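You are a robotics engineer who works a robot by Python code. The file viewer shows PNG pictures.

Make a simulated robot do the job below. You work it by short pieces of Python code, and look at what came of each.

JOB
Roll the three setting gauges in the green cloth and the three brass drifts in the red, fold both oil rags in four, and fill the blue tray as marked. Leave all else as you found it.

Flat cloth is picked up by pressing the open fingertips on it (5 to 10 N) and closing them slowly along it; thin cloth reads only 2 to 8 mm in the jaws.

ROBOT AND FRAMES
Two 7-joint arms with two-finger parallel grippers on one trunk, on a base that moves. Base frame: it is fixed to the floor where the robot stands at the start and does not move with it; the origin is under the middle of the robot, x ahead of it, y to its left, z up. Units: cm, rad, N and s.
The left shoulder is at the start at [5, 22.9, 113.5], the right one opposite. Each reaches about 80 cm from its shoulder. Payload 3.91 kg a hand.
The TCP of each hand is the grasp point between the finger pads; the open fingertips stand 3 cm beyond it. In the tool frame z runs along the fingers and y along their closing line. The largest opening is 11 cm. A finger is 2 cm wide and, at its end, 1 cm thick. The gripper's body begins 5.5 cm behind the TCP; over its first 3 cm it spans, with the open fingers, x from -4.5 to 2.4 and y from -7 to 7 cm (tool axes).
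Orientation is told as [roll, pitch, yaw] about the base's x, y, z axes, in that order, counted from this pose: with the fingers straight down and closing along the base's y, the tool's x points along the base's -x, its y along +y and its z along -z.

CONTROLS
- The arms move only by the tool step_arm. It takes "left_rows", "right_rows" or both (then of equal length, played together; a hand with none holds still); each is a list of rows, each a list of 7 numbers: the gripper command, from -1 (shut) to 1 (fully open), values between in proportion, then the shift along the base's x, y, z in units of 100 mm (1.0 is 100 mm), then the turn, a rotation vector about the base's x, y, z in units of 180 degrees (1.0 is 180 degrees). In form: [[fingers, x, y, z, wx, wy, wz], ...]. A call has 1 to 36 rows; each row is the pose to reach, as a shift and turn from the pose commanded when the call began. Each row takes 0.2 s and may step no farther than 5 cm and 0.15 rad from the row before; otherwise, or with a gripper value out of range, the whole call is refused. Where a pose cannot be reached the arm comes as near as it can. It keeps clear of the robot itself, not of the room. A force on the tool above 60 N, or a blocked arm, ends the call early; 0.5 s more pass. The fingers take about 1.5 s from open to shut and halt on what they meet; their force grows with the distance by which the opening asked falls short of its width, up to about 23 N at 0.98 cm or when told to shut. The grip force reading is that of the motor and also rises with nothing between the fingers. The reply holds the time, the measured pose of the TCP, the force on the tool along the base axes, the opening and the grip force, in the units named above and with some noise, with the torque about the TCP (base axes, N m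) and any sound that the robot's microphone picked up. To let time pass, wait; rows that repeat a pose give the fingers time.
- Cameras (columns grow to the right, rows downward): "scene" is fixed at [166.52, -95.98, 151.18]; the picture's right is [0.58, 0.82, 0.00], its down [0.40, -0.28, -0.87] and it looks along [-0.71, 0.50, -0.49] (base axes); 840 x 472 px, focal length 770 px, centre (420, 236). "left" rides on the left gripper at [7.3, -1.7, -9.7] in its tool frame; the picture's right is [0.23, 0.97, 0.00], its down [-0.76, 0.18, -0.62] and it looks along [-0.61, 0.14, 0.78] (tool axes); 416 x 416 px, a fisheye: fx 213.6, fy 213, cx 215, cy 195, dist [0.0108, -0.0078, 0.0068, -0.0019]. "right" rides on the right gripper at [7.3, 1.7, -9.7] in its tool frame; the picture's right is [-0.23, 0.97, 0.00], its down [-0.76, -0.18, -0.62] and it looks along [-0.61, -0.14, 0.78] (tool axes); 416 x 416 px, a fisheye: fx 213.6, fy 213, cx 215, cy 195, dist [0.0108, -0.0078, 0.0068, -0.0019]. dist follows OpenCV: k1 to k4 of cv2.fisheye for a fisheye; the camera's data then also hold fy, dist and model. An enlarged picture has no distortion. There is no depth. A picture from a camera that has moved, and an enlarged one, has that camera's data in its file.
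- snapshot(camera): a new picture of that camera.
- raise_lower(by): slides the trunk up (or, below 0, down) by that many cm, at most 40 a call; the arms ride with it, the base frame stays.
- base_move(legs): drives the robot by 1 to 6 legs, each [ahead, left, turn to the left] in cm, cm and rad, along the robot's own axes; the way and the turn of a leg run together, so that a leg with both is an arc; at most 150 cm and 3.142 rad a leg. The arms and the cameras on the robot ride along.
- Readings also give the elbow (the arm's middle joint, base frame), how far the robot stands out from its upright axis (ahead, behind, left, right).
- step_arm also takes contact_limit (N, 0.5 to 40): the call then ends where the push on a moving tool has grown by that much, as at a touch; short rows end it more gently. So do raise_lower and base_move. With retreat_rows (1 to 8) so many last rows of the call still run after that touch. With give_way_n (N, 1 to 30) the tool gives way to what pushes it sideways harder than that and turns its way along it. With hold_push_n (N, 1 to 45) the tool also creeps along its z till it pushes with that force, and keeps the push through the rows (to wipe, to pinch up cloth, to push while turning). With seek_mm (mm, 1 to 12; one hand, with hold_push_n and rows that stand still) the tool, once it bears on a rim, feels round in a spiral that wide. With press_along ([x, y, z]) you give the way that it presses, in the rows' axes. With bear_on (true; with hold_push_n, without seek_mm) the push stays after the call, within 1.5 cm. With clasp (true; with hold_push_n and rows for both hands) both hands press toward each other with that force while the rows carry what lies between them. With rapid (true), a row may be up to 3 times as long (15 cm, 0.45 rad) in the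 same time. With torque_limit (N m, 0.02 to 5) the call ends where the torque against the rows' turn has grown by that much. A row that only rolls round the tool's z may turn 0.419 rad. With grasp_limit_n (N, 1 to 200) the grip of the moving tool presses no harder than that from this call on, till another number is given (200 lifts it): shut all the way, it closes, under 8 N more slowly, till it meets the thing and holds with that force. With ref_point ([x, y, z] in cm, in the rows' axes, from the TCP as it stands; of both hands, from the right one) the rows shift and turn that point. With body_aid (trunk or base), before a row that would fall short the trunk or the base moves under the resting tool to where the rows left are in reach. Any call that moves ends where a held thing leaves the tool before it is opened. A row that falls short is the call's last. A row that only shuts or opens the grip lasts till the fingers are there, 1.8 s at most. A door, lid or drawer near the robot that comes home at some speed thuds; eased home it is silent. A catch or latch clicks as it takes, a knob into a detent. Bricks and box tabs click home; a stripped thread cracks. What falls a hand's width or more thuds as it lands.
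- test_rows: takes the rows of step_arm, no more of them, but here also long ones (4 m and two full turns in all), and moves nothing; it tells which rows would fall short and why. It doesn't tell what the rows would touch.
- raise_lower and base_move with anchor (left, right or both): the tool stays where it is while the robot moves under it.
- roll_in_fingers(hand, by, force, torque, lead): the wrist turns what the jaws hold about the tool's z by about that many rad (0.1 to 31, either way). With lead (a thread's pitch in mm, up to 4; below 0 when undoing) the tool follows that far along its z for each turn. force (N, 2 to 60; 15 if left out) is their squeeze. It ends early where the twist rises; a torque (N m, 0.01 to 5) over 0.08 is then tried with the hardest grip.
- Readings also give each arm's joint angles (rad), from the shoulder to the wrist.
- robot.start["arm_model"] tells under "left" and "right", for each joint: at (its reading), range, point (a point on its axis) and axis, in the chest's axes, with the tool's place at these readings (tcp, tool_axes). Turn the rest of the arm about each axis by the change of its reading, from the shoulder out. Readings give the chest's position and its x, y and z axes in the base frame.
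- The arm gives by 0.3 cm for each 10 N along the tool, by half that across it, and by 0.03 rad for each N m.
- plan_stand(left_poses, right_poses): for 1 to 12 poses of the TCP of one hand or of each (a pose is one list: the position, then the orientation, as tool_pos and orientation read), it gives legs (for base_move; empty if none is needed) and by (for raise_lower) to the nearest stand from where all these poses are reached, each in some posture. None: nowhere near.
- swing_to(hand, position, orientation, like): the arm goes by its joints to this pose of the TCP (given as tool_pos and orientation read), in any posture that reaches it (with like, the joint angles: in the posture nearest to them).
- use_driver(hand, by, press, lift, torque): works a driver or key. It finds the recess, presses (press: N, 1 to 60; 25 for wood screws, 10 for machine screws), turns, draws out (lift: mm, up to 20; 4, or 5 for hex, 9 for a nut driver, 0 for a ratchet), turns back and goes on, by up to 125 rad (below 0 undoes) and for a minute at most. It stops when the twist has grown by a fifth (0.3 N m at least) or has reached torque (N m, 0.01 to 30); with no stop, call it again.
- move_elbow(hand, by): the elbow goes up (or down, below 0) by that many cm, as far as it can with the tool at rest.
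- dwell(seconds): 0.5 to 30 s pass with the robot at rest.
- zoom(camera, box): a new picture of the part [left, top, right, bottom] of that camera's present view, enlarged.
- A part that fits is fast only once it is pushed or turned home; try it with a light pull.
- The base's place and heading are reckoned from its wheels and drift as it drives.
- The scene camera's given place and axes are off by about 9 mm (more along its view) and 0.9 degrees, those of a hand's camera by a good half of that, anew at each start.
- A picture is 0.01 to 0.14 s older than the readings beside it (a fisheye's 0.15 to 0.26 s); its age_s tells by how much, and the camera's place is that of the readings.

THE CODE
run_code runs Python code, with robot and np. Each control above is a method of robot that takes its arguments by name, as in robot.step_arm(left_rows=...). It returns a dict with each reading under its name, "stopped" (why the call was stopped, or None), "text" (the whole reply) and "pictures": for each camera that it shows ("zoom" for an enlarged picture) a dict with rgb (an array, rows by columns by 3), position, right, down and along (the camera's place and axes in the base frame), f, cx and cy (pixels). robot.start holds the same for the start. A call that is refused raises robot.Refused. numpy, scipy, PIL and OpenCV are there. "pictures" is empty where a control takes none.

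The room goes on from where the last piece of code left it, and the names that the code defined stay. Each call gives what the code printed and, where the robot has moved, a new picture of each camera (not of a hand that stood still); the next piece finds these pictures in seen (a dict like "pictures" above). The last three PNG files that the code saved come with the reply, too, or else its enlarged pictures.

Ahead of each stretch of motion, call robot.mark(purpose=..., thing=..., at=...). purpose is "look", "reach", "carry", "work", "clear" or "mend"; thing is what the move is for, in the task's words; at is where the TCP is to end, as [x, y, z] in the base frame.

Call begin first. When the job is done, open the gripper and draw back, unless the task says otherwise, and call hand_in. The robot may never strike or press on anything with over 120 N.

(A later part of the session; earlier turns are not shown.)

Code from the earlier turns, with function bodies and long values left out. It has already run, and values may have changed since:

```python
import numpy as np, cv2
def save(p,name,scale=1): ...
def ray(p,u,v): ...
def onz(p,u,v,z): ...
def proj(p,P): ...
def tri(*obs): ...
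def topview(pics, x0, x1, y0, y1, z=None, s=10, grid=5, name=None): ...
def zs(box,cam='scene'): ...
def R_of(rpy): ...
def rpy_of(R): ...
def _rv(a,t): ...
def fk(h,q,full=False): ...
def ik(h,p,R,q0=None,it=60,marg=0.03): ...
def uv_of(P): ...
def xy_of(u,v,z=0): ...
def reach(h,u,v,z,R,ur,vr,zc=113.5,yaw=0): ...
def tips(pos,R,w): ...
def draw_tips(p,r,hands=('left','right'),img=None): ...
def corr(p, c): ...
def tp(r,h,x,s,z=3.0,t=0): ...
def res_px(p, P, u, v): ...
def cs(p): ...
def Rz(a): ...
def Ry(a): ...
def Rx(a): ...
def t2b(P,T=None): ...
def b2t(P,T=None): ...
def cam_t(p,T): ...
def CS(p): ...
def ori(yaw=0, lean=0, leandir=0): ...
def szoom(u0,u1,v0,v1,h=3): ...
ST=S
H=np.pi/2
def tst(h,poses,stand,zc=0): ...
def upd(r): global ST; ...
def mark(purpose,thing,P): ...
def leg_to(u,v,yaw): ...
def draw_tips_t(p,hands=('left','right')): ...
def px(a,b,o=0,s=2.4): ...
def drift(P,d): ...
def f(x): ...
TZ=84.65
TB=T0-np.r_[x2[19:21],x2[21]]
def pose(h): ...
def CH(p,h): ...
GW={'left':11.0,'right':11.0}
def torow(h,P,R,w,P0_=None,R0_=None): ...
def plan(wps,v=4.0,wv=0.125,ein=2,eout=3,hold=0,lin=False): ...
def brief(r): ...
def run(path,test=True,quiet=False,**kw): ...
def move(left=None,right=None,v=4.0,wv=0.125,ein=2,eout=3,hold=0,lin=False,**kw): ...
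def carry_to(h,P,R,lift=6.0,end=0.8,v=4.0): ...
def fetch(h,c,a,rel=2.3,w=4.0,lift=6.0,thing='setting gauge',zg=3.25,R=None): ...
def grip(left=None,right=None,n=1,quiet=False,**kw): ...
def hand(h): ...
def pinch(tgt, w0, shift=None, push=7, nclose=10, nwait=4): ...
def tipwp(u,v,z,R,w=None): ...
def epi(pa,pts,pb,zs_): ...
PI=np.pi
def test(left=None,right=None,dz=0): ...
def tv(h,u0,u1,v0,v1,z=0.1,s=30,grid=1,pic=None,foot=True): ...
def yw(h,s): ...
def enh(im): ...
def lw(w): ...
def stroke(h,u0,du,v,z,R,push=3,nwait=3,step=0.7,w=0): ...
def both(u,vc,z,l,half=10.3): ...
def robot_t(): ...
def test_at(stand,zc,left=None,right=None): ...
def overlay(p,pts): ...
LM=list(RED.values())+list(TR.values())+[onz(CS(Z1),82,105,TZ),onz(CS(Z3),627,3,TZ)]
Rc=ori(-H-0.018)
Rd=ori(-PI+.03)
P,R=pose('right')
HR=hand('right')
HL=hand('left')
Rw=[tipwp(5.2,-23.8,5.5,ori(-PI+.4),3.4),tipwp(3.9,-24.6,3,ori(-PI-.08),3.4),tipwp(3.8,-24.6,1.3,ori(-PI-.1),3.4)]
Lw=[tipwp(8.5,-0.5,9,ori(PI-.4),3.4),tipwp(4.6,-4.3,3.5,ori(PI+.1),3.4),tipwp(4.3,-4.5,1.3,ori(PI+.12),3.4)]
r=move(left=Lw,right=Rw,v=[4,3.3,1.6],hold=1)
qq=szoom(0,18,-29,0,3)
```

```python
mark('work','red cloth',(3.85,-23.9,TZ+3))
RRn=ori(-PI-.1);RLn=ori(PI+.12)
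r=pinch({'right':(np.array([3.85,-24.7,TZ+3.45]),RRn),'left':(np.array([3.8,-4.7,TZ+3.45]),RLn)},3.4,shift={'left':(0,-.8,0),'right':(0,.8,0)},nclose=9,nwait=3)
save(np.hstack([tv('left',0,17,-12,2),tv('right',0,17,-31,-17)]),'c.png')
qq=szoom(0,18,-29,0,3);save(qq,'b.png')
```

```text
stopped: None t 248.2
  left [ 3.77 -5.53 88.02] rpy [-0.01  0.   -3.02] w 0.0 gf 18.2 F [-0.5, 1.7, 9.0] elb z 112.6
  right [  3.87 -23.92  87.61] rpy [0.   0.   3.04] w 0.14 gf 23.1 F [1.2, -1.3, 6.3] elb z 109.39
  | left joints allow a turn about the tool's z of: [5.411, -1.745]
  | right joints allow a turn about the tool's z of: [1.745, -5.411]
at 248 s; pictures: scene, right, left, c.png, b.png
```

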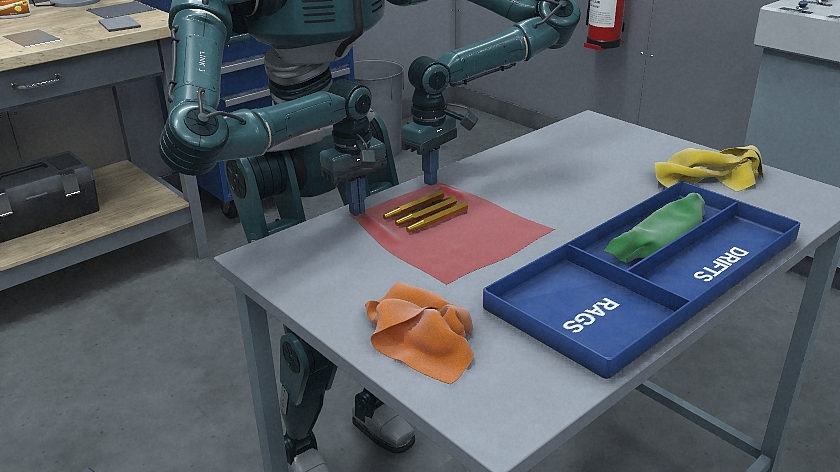

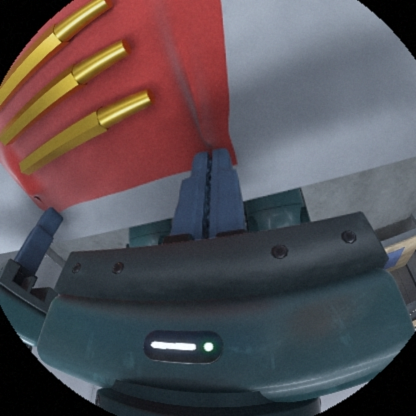

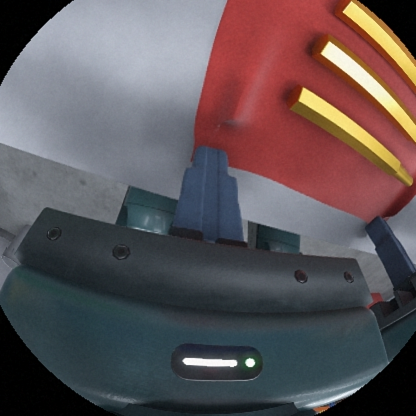

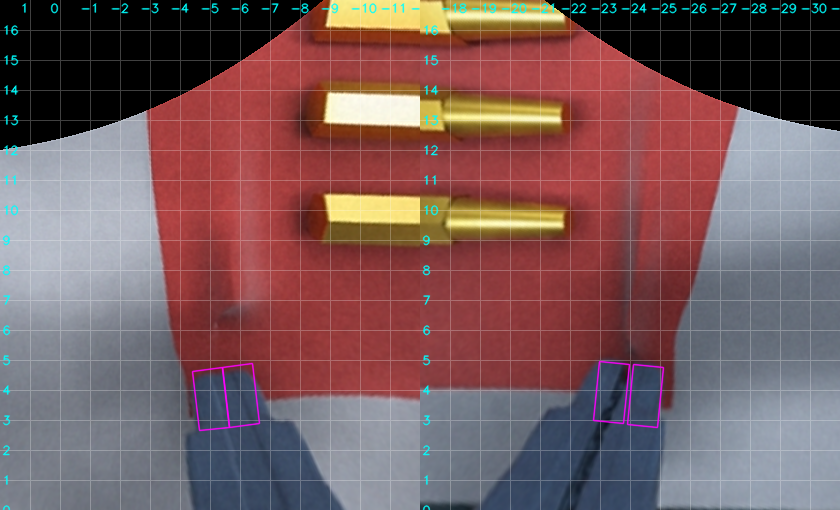

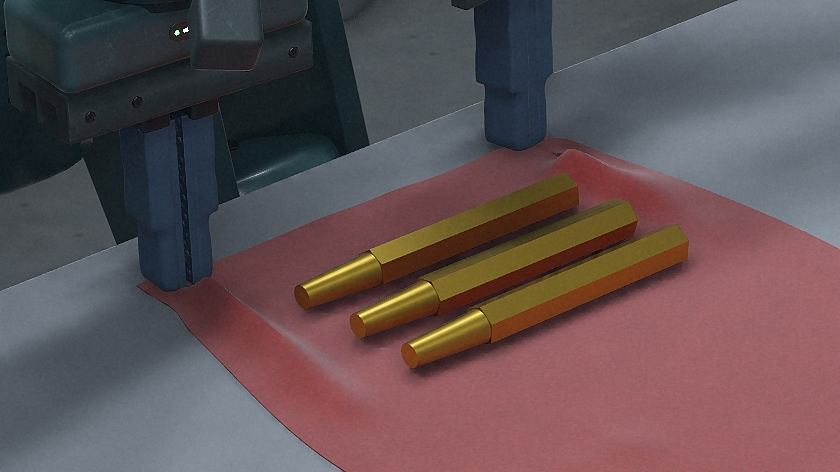

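```python
mark('mend','red cloth',(3.8,-4.7,TZ+3))
P,R=pose('left');rows=[torow('left',P+np.array([0.1,0.9,0])*s,R,3.6*s) for s in np.linspace(0,1,6)[1:]];rows+=rows[-1:]*2;GW['left']=3.6
r=upd(robot.step_arm(left_rows=rows,hold_push_n=6));brief(r);print(ST['left_ft_torque'],ST['left_orientation'])
save(np.hstack([tv('left',0,17,-12,2)]),'c.png')
qq=szoom(0,12,-12,0,3);save(qq,'b.png')
```

```text
stopped: None t 249.8
  left [ 3.85 -4.77 88.02] rpy [ 0.    0.   -3.02] w 3.54 gf 0.1 F [0.1, -2.5, 7.9] elb z 112.92
  right [  3.87 -23.9   87.61] rpy [-0.    0.    3.04] w 0.14 gf 23.3 F [0.2, -0.7, 7.5] elb z 109.39
  | left joints allow a turn about the tool's z of: [5.411, -1.745]
[0.15, 0.08, 0.0] [0.004, 0.002, -2.916]
at 250 s; pictures: scene, left, c.png, b.png
```

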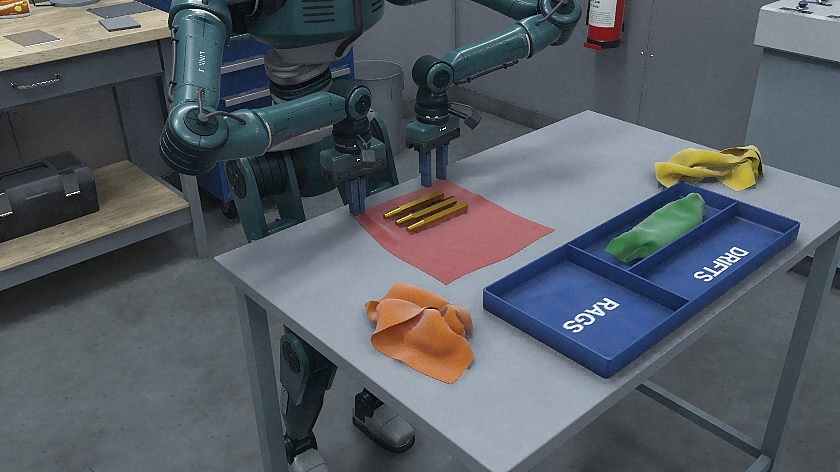

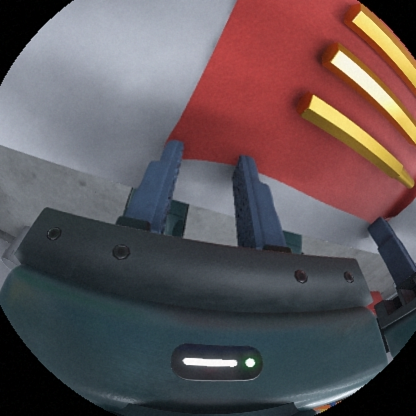

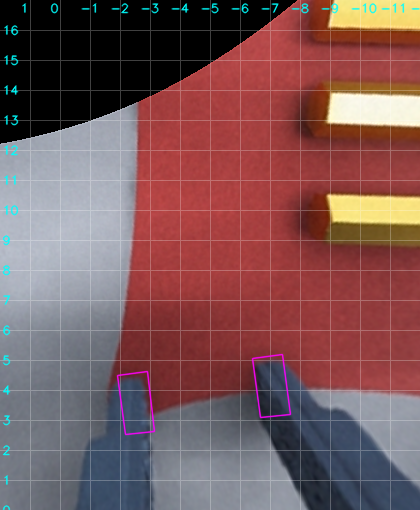

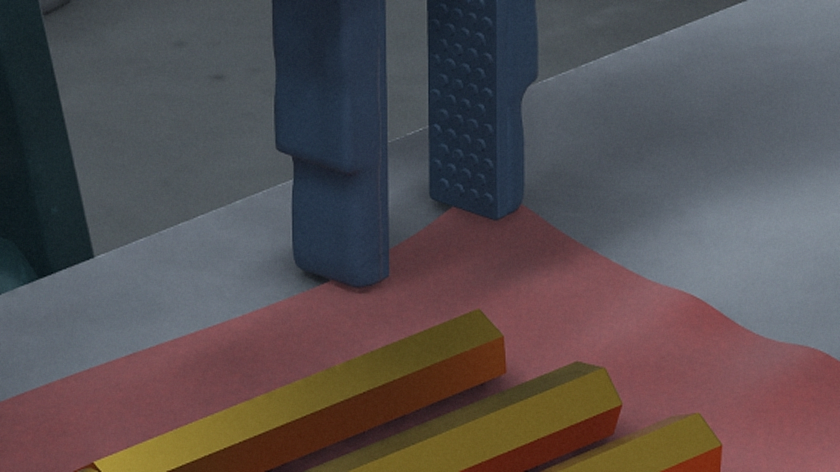

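```python
def bear_y(h):
    A=Rz(-TB[2]);F=A@np.array(ST[h+'_wrist_force']);T=A@np.array(ST[h+'_ft_torque'])*100
    return (T[0]-3*F[1])/F[2],(-T[1]-3*F[0])/F[2]   # v, u of the load
P,R=pose('left');R2=Rx(0.022)@R;P2=P+3*R[:,2]-3*R2[:,2]
rows=[torow('left',P2,R2,3.6)]*3
r=upd(robot.step_arm(left_rows=rows,hold_push_n=7));print(bear_y('left'),ST['left_wrist_force'],rpy_of(pose('left')[1]))
```

```text
(np.float64(-1.6626983311719739), np.float64(0.9547786378916499)) [-0.2, -1.0, 7.7] [-0.01  0.   -3.02]
at 251 s; pictures: scene
```

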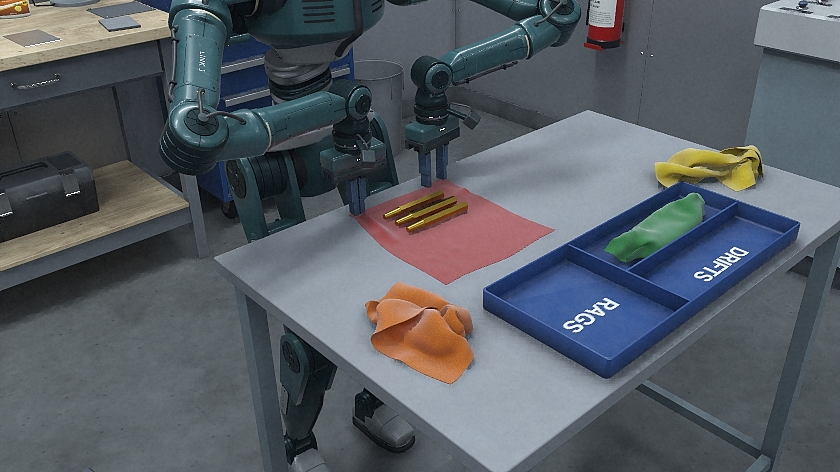

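```python
P,R=pose('left');R2=Rx(-0.005)@R
rows=[torow('left',P+np.array([0,-1.0,0])*s,R2,3.6*(1-s)) for s in np.linspace(0,1,10)];rows+=rows[-1:]*2;GW['left']=0
r=upd(robot.step_arm(left_rows=rows,hold_push_n=7));brief(r)
qq=szoom(0,18,-29,0,3);save(qq,'b.png')
```

```text
stopped: None t 253.2
  left [ 3.94 -5.71 88.01] rpy [-0.01  0.   -3.02] w 0.24 gf 3.0 F [0.3, 0.2, 8.6] elb z 112.5
  right [  3.9  -23.84  87.6 ] rpy [-0.    0.    3.04] w 0.14 gf 22.9 F [0.3, 0.4, 7.2] elb z 109.4
  | left joints allow a turn about the tool's z of: [5.411, -1.745]
at 253 s; pictures: scene, left, b.png
```

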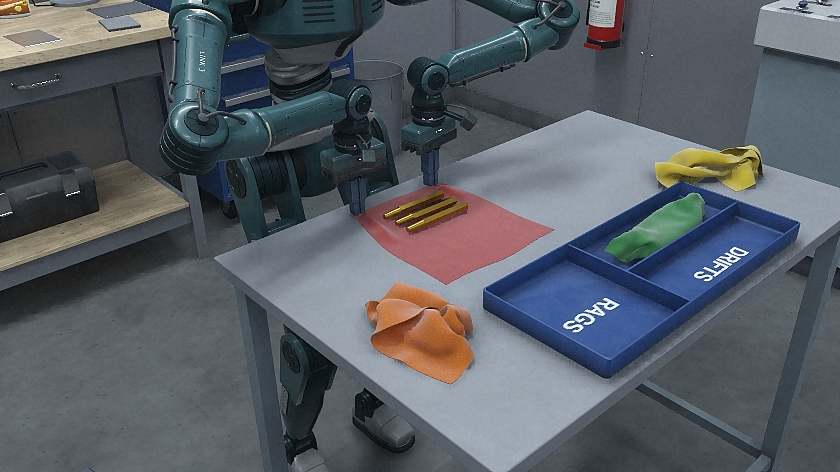

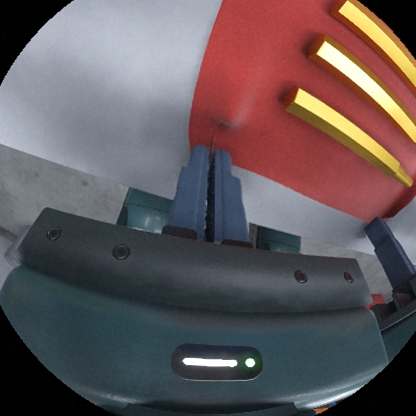

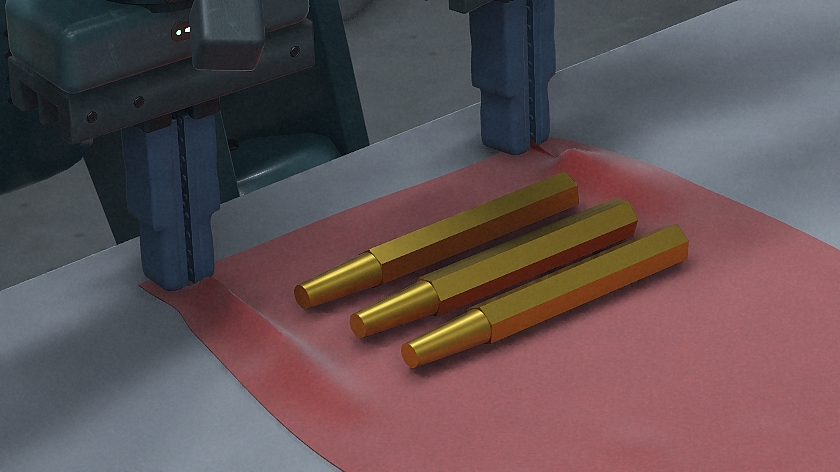

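```python
r=upd(robot.dwell(seconds=0.6));brief(r)
qq=szoom(1,9,-9,-1,2);save(qq,'b.png')
```

```text
stopped: None t 253.8
  left [ 3.94 -5.71 88.01] rpy [-0.01  0.   -3.02] w 0.22 gf 2.4 F [0.2, 0.4, 8.5] elb z 112.5
  right [  3.9  -23.84  87.6 ] rpy [-0.    0.    3.04] w 0.14 gf 23.3 F [0.2, 0.3, 7.3] elb z 109.4
at 254 s; pictures: scene, b.png
```

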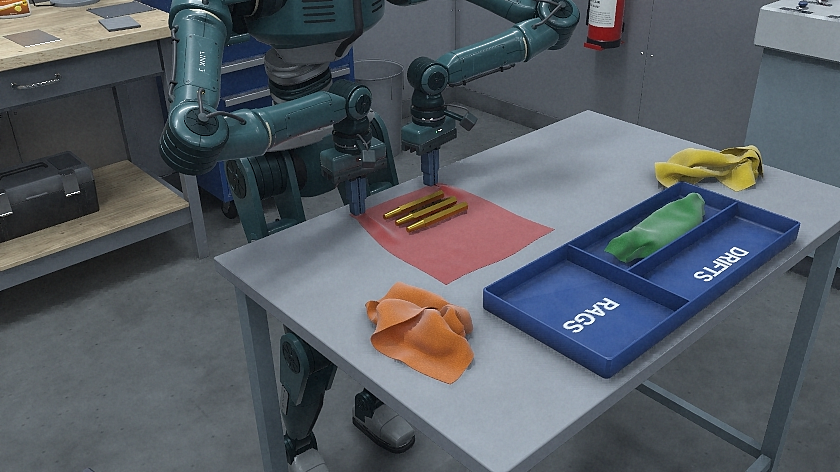

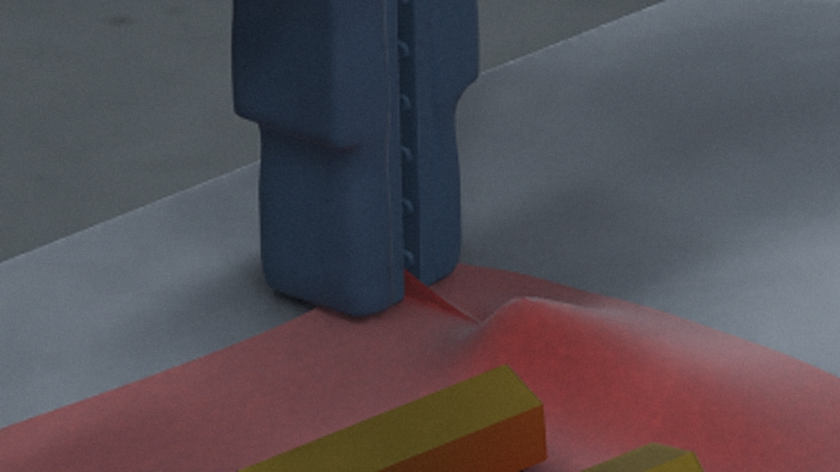

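```python
r=grip(left=0,n=1,grasp_limit_n=200)
```

```text
stopped: None t 254.1
  left [ 3.94 -5.71 88.01] rpy [-0.01  0.   -3.02] w 0.22 gf 2.9 F [0.4, 0.4, 8.3] elb z 112.49
  right [  3.9  -23.84  87.6 ] rpy [-0.    0.    3.04] w 0.14 gf 22.3 F [0.2, 0.3, 7.4] elb z 109.4
  | left joints allow a turn about the tool's z of: [5.411, -1.745]
at 254 s; pictures: scene
```

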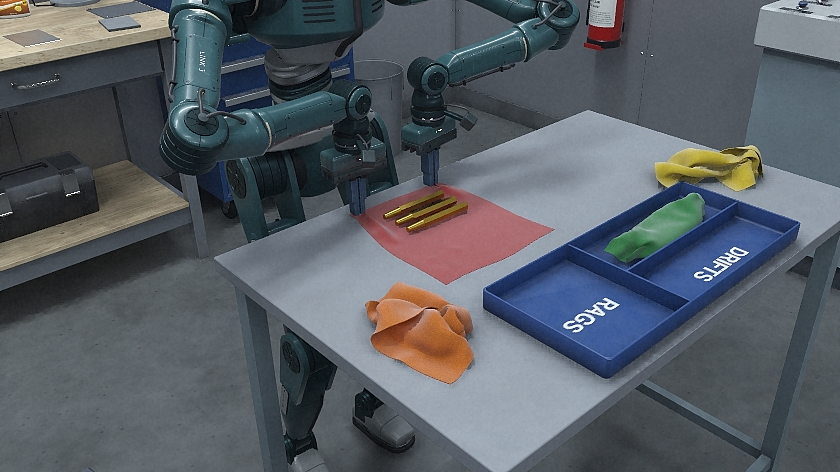

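```python
P,R=pose('left');rows=[torow('left',P,R,1.3)]*2+[torow('left',P,R,0)]*4
r=upd(robot.step_arm(left_rows=rows,hold_push_n=7));brief(r)
qq=szoom(1,9,-9,-1,2);save(qq,'b.png')
```

```text
stopped: None t 256.3
  left [ 3.96 -5.75 88.01] rpy [-0.01  0.   -3.02] w 0.16 gf 22.9 F [0.0, -1.2, 9.1] elb z 112.5
  right [  3.9  -23.85  87.61] rpy [-0.    0.    3.04] w 0.14 gf 22.8 F [0.3, 0.4, 6.1] elb z 109.4
  | left joints allow a turn about the tool's z of: [5.411, -1.745]
at 256 s; pictures: scene, b.png
```

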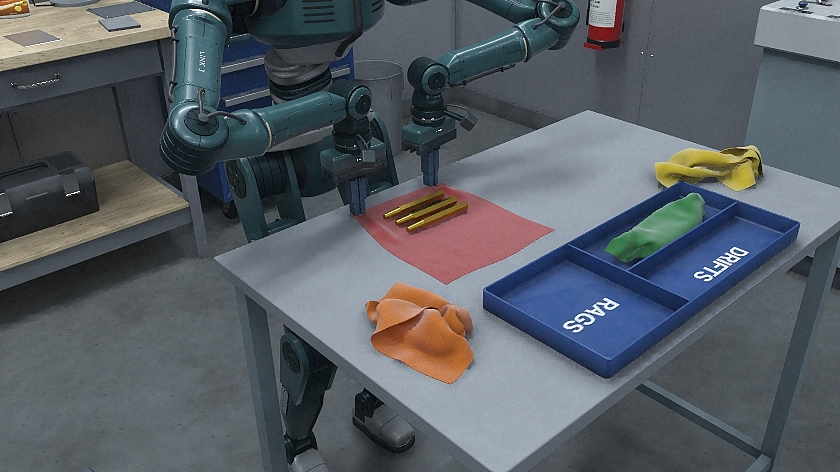

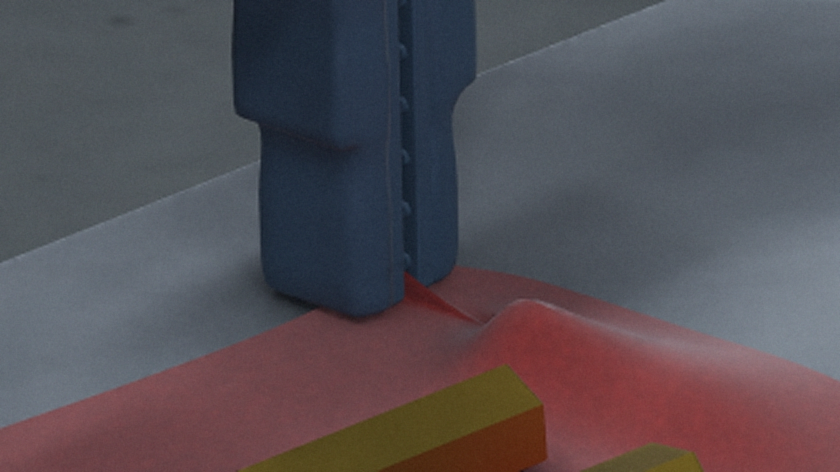

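```python
arc=[(4.7,1.9,.05),(7.5,4.0,.22),(11,4.8,.45),(14,4.1,.68),(16.0,2.7,.82)]
Rw=[tipwp(u,-23.85,z-.1,ori(-PI-.1*(1-min(1,i/3)),l)) for i,(u,z,l) in enumerate(arc)]
Lw=[tipwp(u+.1,-5.75,z+.1,ori(PI+.12*(1-min(1,i/3)),l)) for i,(u,z,l) in enumerate(arc)]
mark('work','red cloth',Rw[-1][0])
r=move(left=Lw,right=Rw,v=[1.2,1.4,1.4,1.3,1.0],wv=0.075,hold=1)
qq=szoom(8,22,-29,0,4);save(qq,'b.png')
hl=CH(zs([170,70,400,260],'left'),'left');hr=CH(zs([30,70,290,260],'right'),'right')
save(np.hstack([hl['rgb'],hr['rgb']]),'a.png',2)
```

```text
stopped: None t 260.3
  left [18.24 -5.68 89.22] rpy [-0.   -0.82 -3.14] w 0.16 gf 23.1 F [-0.4, -0.4, -0.1] elb z 112.28
  right [ 18.13 -23.85  89.03] rpy [ 0.   -0.83  3.14] w 0.14 gf 22.9 F [0.2, 0.1, -0.5] elb z 111.5
  | left joints allow a turn about the tool's z of: [3.84, -2.269]
  | right joints allow a turn about the tool's z of: [2.269, -3.84]
at 260 s; pictures: scene, right, left, b.png, a.png
```

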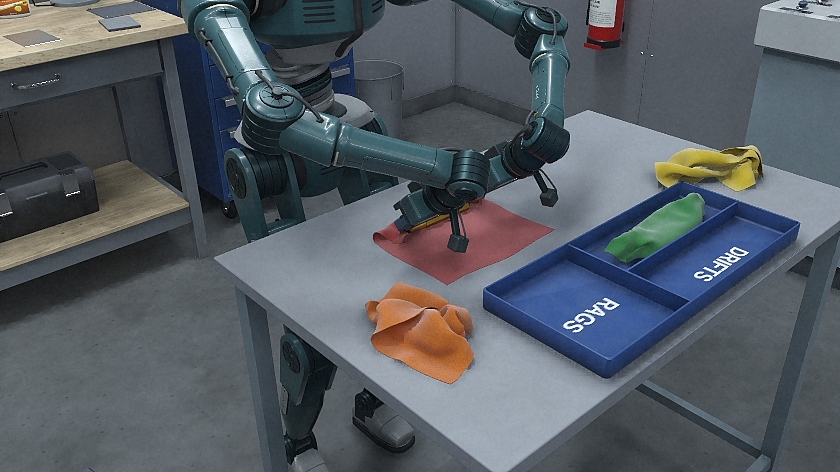

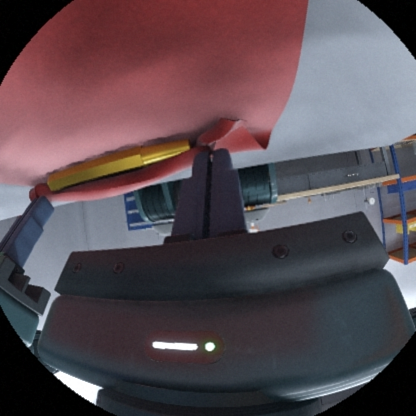

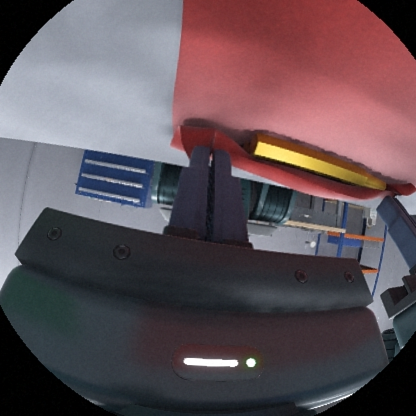

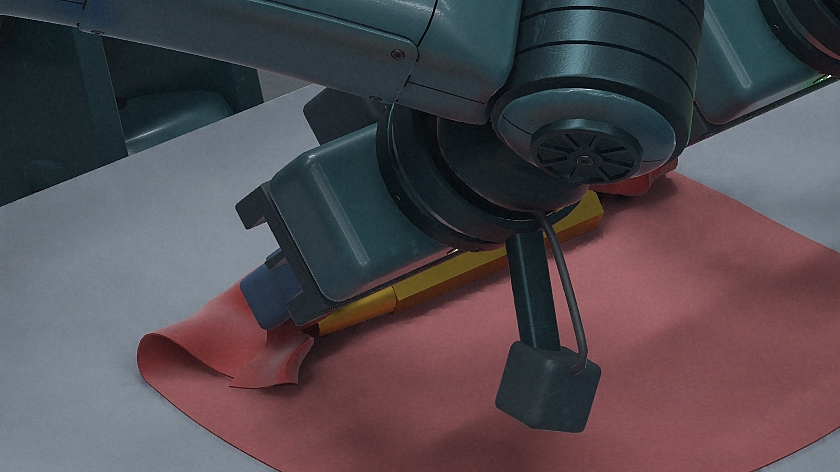

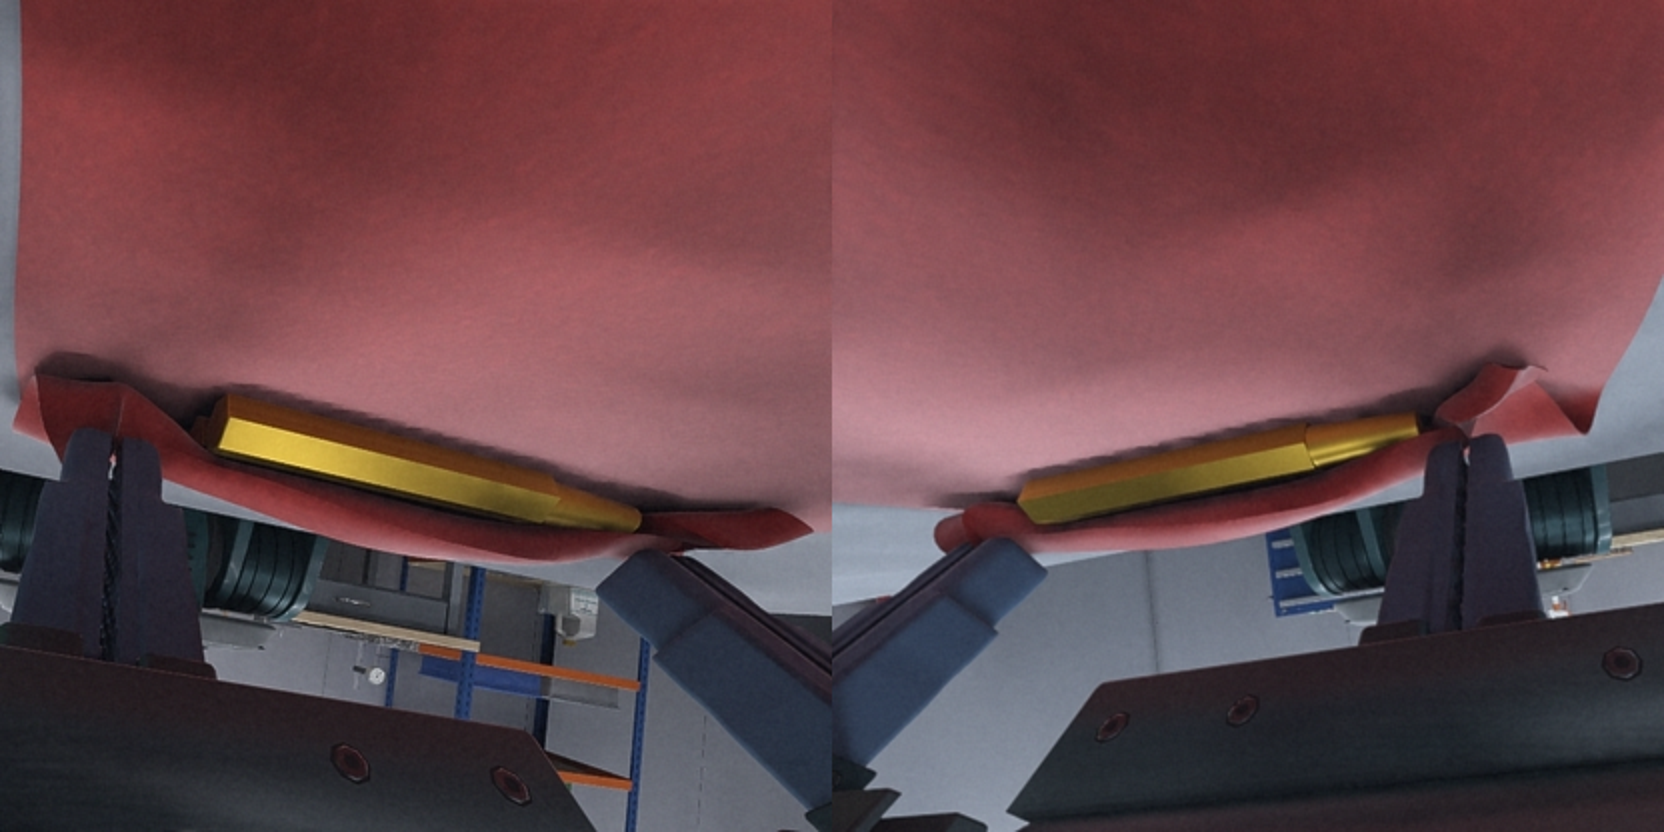

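```python
print('far drift',onz(qq,590,208,TZ+.95),onz(qq,397,297,TZ+.95),onz(qq,322,328,TZ+.95),'rear fold',onz(qq,138,355,TZ+1.1))
print(tri((hl,222/2,425/2),(hr,(1028-832)/2,503/2)),tri((hl,637/2,520/2),(hr,(1417-832)/2,424/2)))
print('top outline',[tri((hl,*a),(hr,*b)) for a,b in (((470/2,556/2),((1260-832)/2,524/2)),)])
```

```text
far drift [17.16 -8.23 85.6 ] [ 17.34 -18.41  85.6 ] [ 17.2  -21.96  85.6 ] rear fold [ 14.37 -28.23  85.75]
(array([16.7 , -8.36, 85.53]), [0.13, 0.13]) (array([ 16.24, -22.43,  85.41]), [0.06, 0.06])
top outline [(array([ 16.27, -16.7 ,  87.64]), [0.0, 0.0])]
at 260 s; pictures: none, as the robot has not moved
```

```python
Rw=[tipwp(16.9,-24.2,2.2,ori(PI,.85))];Lw=[tipwp(17.0,-5.35,2.4,ori(PI,.85))]
r=move(left=Lw,right=Rw,v=0.5)
hl=CH(zs([170,70,400,260],'left'),'left');hr=CH(zs([30,70,290,260],'right'),'right')
save(np.hstack([hl['rgb'][150:320],hr['rgb'][150:320]]),'a.png',2)
mark('clear','red cloth',(22,-22,TZ+8))
grip(left=1.6,right=1.6,quiet=True)
Rw=[tipwp(19.6,-24.2,2.6,ori(-PI,.78),1.8),tipwp(22,-23.5,5.0,ori(-PI+.15,.45),1.8)]
Lw=[tipwp(19.7,-5.3,2.8,ori(PI,.78),1.8),tipwp(22,-2,5.5,ori(PI-.15,.45),2.2)]
r=move(left=Lw,right=Rw,v=[1.3,2.2],hold=1)
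qq=szoom(10,23,-29,0,3);save(qq,'b.png')
hl=CH(zs([170,70,400,260],'left'),'left');hr=CH(zs([30,70,290,260],'right'),'right')
save(np.hstack([hl['rgb'],hr['rgb']]),'c.png',2)
```

```text
stopped: None t 261.8
  left [19.27 -5.45 89.07] rpy [-0.   -0.85 -3.14] w 0.16 gf 23.5 F [0.1, -3.3, -0.1] elb z 112.2
  right [ 19.19 -24.15  88.79] rpy [-0.01 -0.85 -3.14] w 0.14 gf 23.2 F [-0.2, 3.7, 0.0] elb z 112.2
  | left joints allow a turn about the tool's z of: [3.84, -2.269]
  | right joints allow a turn about the tool's z of: [2.269, -3.665]
stopped: None t 270.1
  left [23.3  -2.05 92.8 ] rpy [ 0.07 -0.45  2.97] w 2.16 gf 0.1 F [-0.2, -0.4, -0.3] elb z 116.7
  right [ 23.29 -23.5   92.4 ] rpy [-0.07 -0.44 -2.98] w 1.65 gf 0.1 F [0.1, 0.4, -0.5] elb z 116.21
  | left joints allow a turn about the tool's z of: [3.665, -2.269]
  | right joints allow a turn about the tool's z of: [2.269, -3.665]
at 270 s; pictures: scene, right, left, a.png, b.png, c.png
```

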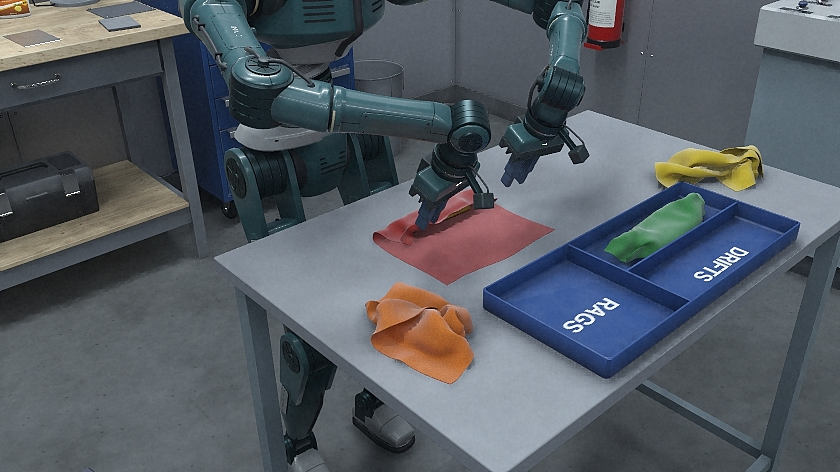

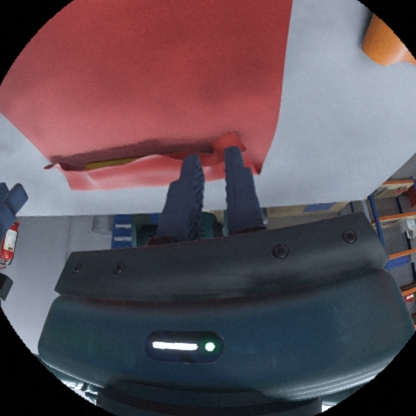

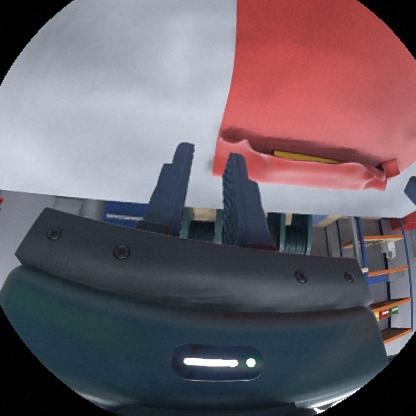

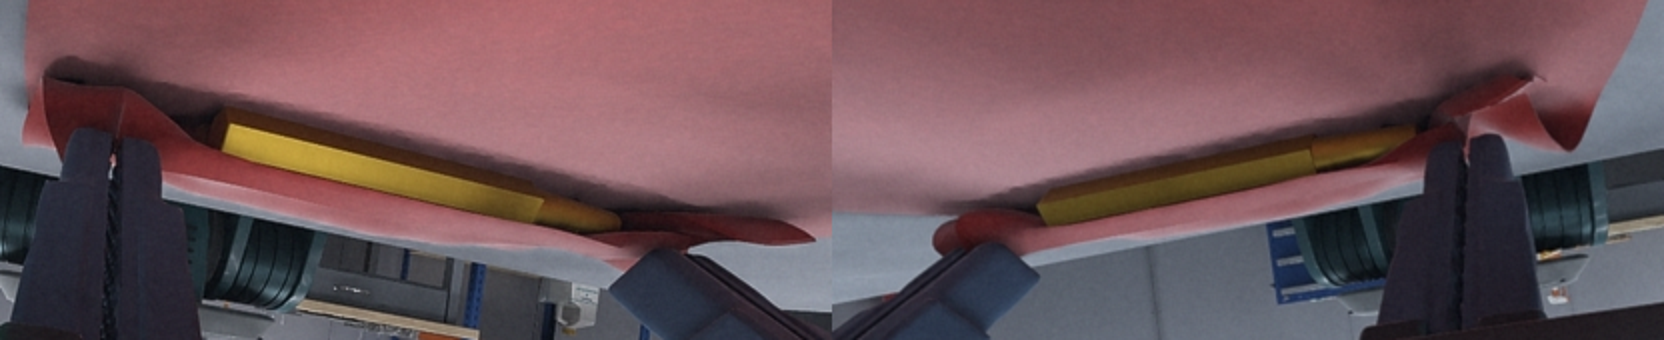

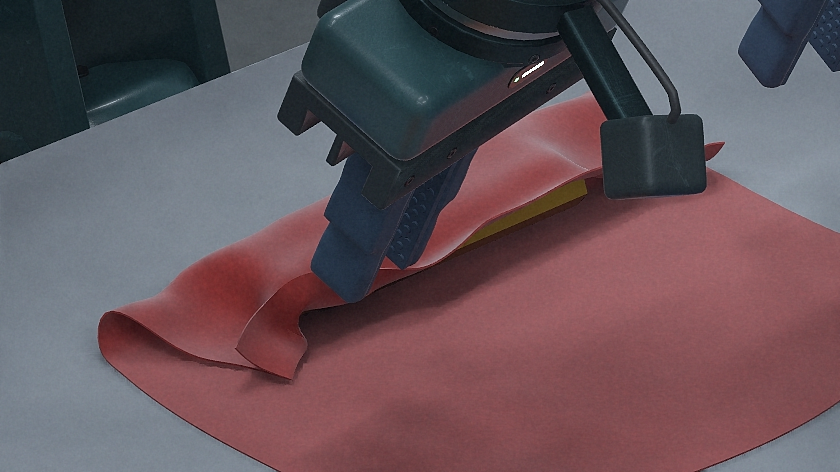

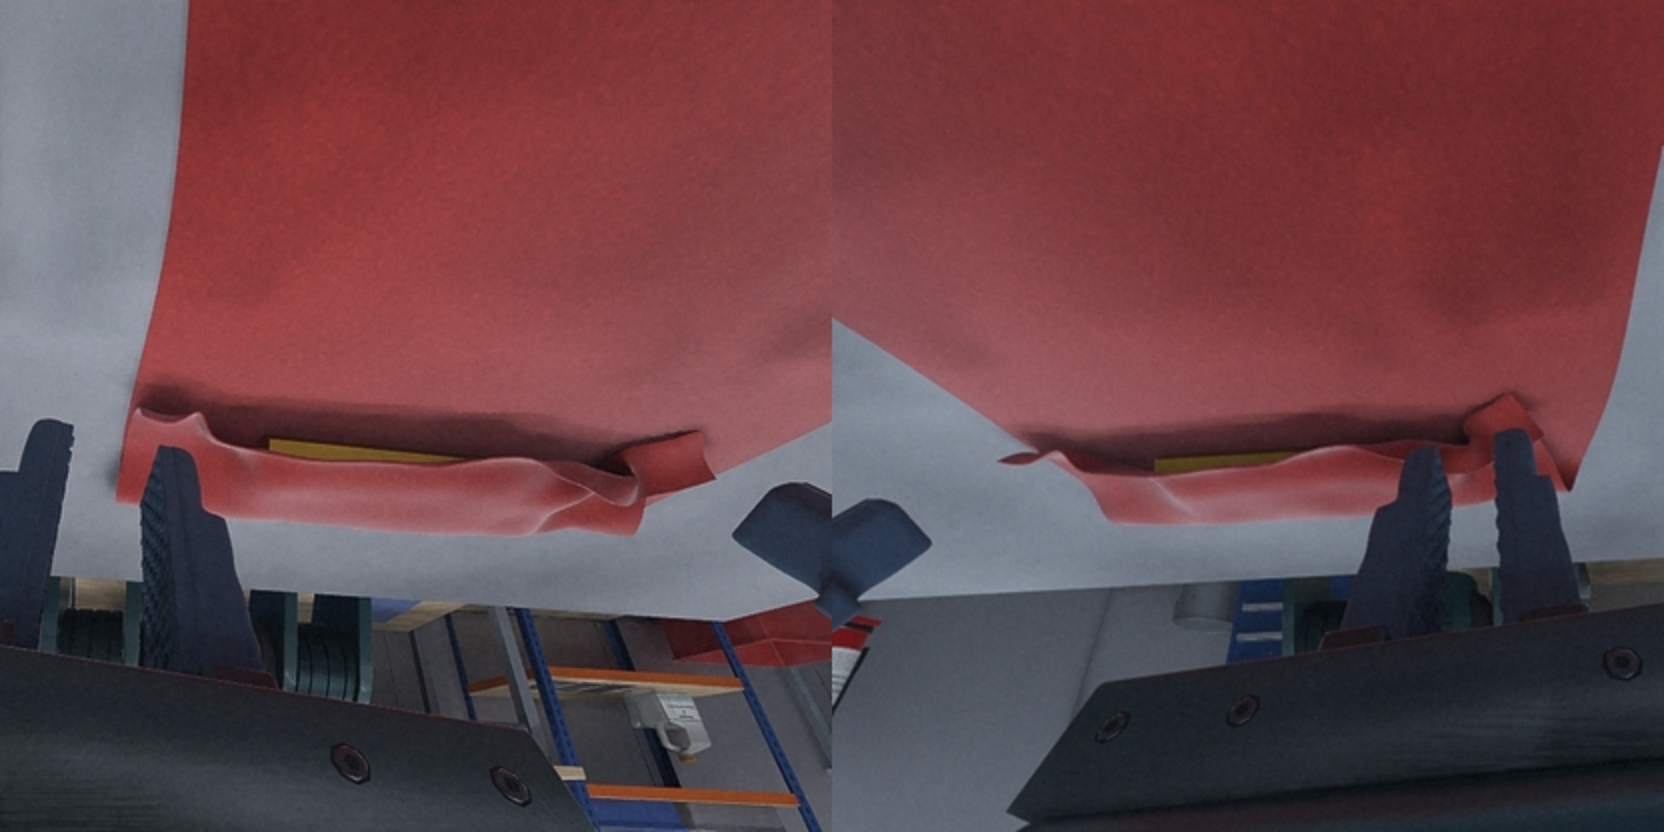

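```python
print('drift end low',onz(qq,586,192,TZ+.5),'edge',[onz(qq,*p_,TZ+z) for p_,z in (((585,178),1.9),((500,217),1.9),((430,265),1.6))])
print(tri((hl,268/2,441/2),(hr,(1155-832)/2,461/2)),'rear',onz(qq,99,335,TZ+1.1))
def fence(cf,du_r,zr=1.9,gap=1.2,v=-14.6,zo=0.35,R0=None):
    # rear finger's inner corner on the roll's top, du_r behind the far bar; front finger a guide before the bar
    th=0.3
    for _ in range(10):
        zf=zo+np.sin(th);uf=cf+(gap-(0.95-zf)*np.sin(th))/np.cos(th)
        th=np.arctan2(zr-zf,uf-(cf-du_r))
    w=np.hypot(zr-zf,uf-(cf-du_r))
    return tipwp((uf+cf-du_r)/2,v,(zr+zf)/2,ori(-H,th),w)
f0=fence(17.5,3.0);print(f0[0],rpy_of(f0[1]),f0[2])
Rw=[tipwp(21,-20,6.0,ori(-PI+.7,.38),3),(f0[0]+[.9,0,3.2],f0[1],f0[2]+.4),(f0[0]+[.7,0,2.2],f0[1],f0[2]+.4)]
Lw=[tipwp(23,7,7,ori(PI,.2),3),tipwp(24,13,7,ori(PI),3.4),tipwp(24,13.3,7,ori(PI),3.4)]
mark('work','red cloth',f0[0])
r=move(left=Lw,right=Rw,v=[3,2.5,1],hold=1)
qq=szoom(10,23,-29,0,3);save(draw_tips_t(qq),'b.png')
save(tv('right',8,26,-24,0,z=1.9,s=28),'c.png')
save(CH(zs([270,60,416,206],'left'),'left'),'a.png',2)
```

```text
drift end low [17.56 -7.73 85.15] edge [array([18.64, -8.9 , 86.55]), array([ 18.7 , -13.26,  86.55]), array([ 19.2 , -17.17,  86.25])]
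(array([17.3 , -8.36, 85.11]), [0.08, 0.08]) rear [ 14.38 -28.27  85.75]
[ 17.45 -14.6   88.79] [-0.29  0.   -1.57] 4.346576038253306
stopped: None t 273.4
  left [24.01 13.32 94.66] rpy [-0.   -0.   -3.14] w 3.35 gf 0.1 F [0.1, -0.6, 0.1] elb z 120.4
  right [ 18.16 -14.6   90.95] rpy [-0.29 -0.   -1.57] w 4.64 gf 0.0 F [0.5, 0.1, -0.1] elb z 114.51
  | left joints allow a turn about the tool's z of: [3.84, -2.094]
  | right joints allow a turn about the tool's z of: [3.316, -2.618]
at 273 s; pictures: scene, right, left, b.png, c.png, a.png
```

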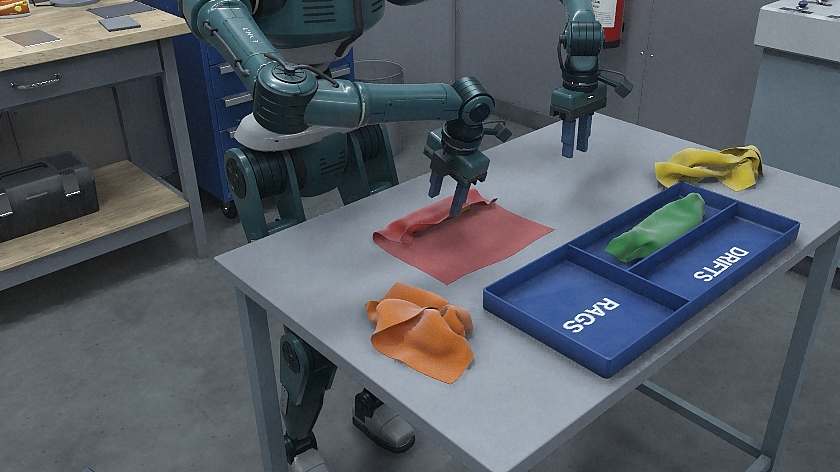

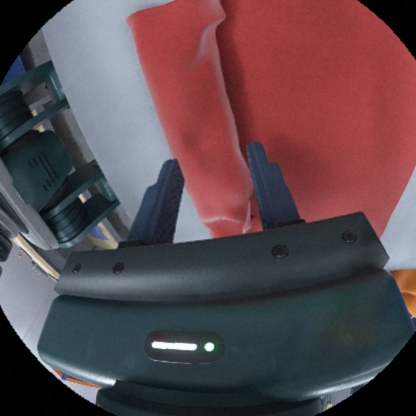

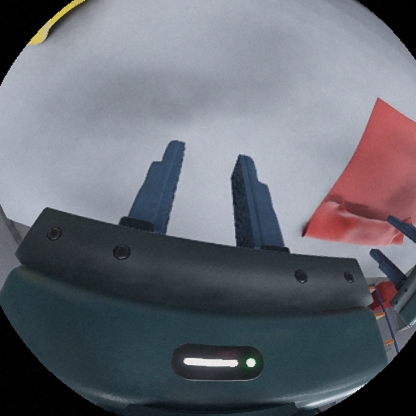

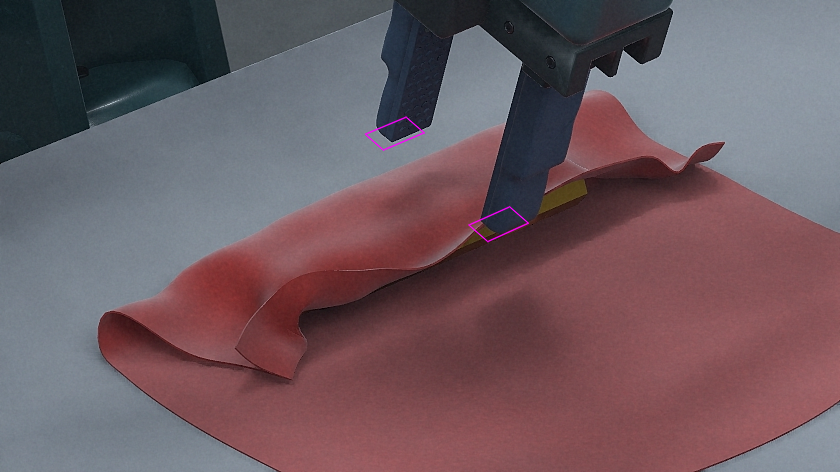

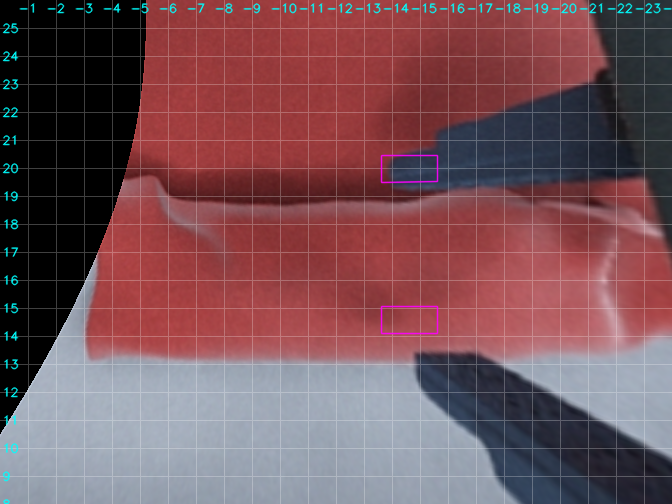

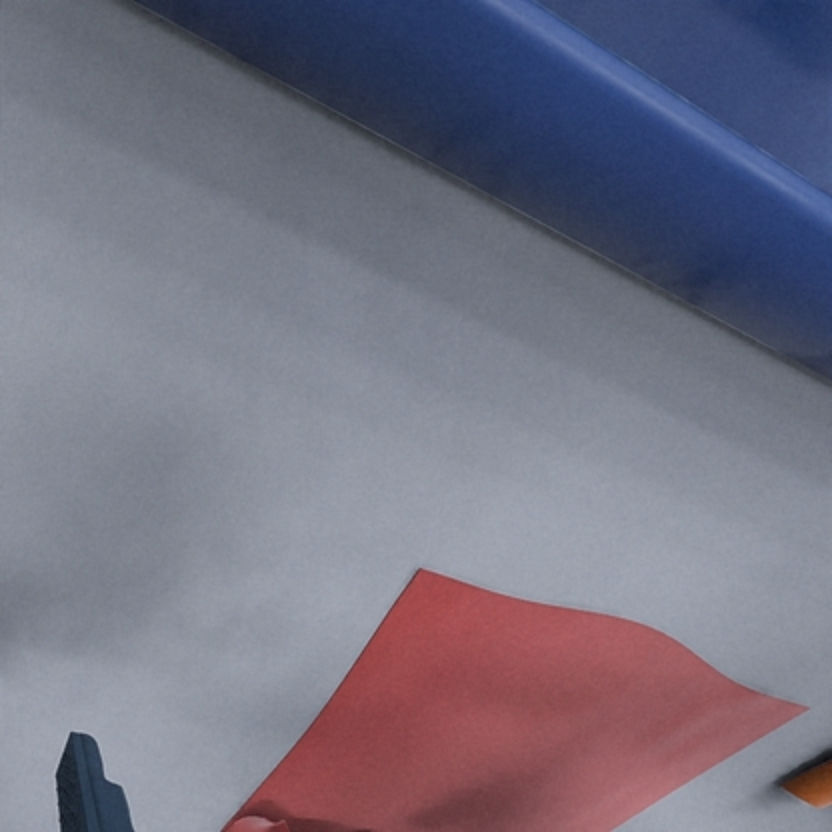

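```python
V=-14.0
def by_rear(ur,zr,w,th): return tipwp(ur+w/2*np.cos(th),V,zr-w/2*np.sin(th),ori(-H,th),w)
r=move(right=[by_rear(14.5,3.4,3.8,.1),by_rear(14.4,2.4,3.6,-.04)],v=.8,wv=.09,quiet=True)
seq=[by_rear(14.4,2.15,3.6,-.04)]*3+[by_rear(14.4+2.4*s,2.15,3.6,-.04) for s in (.2,.4,.6,.8,1)]
rows=[torow('right',*q) for q in seq]
r=upd(robot.step_arm(right_rows=rows,hold_push_n=3));GW['right']=3.6;brief(r);print(bear_y('right'))
qq=szoom(10,25,-29,0,3);save(draw_tips_t(qq),'b.png')
save(tv('right',8,26,-24,0,z=1.9,s=28),'c.png')
```

```text
stopped: None t 277.1
  left [24.   13.31 94.66] rpy [-0.   -0.   -3.14] w 3.35 gf 0.1 F [0.1, -0.4, 0.1] elb z 120.4
  right [ 18.51 -13.96  89.49] rpy [ 0.04 -0.   -1.58] w 3.62 gf 0.5 F [-0.2, -0.2, 2.7] elb z 115.0
  | right joints allow a turn about the tool's z of: [3.665, -2.967]
(np.float64(-3.151547986994052), np.float64(-3.4449195835681334))
at 277 s; pictures: scene, right, b.png, c.png
```

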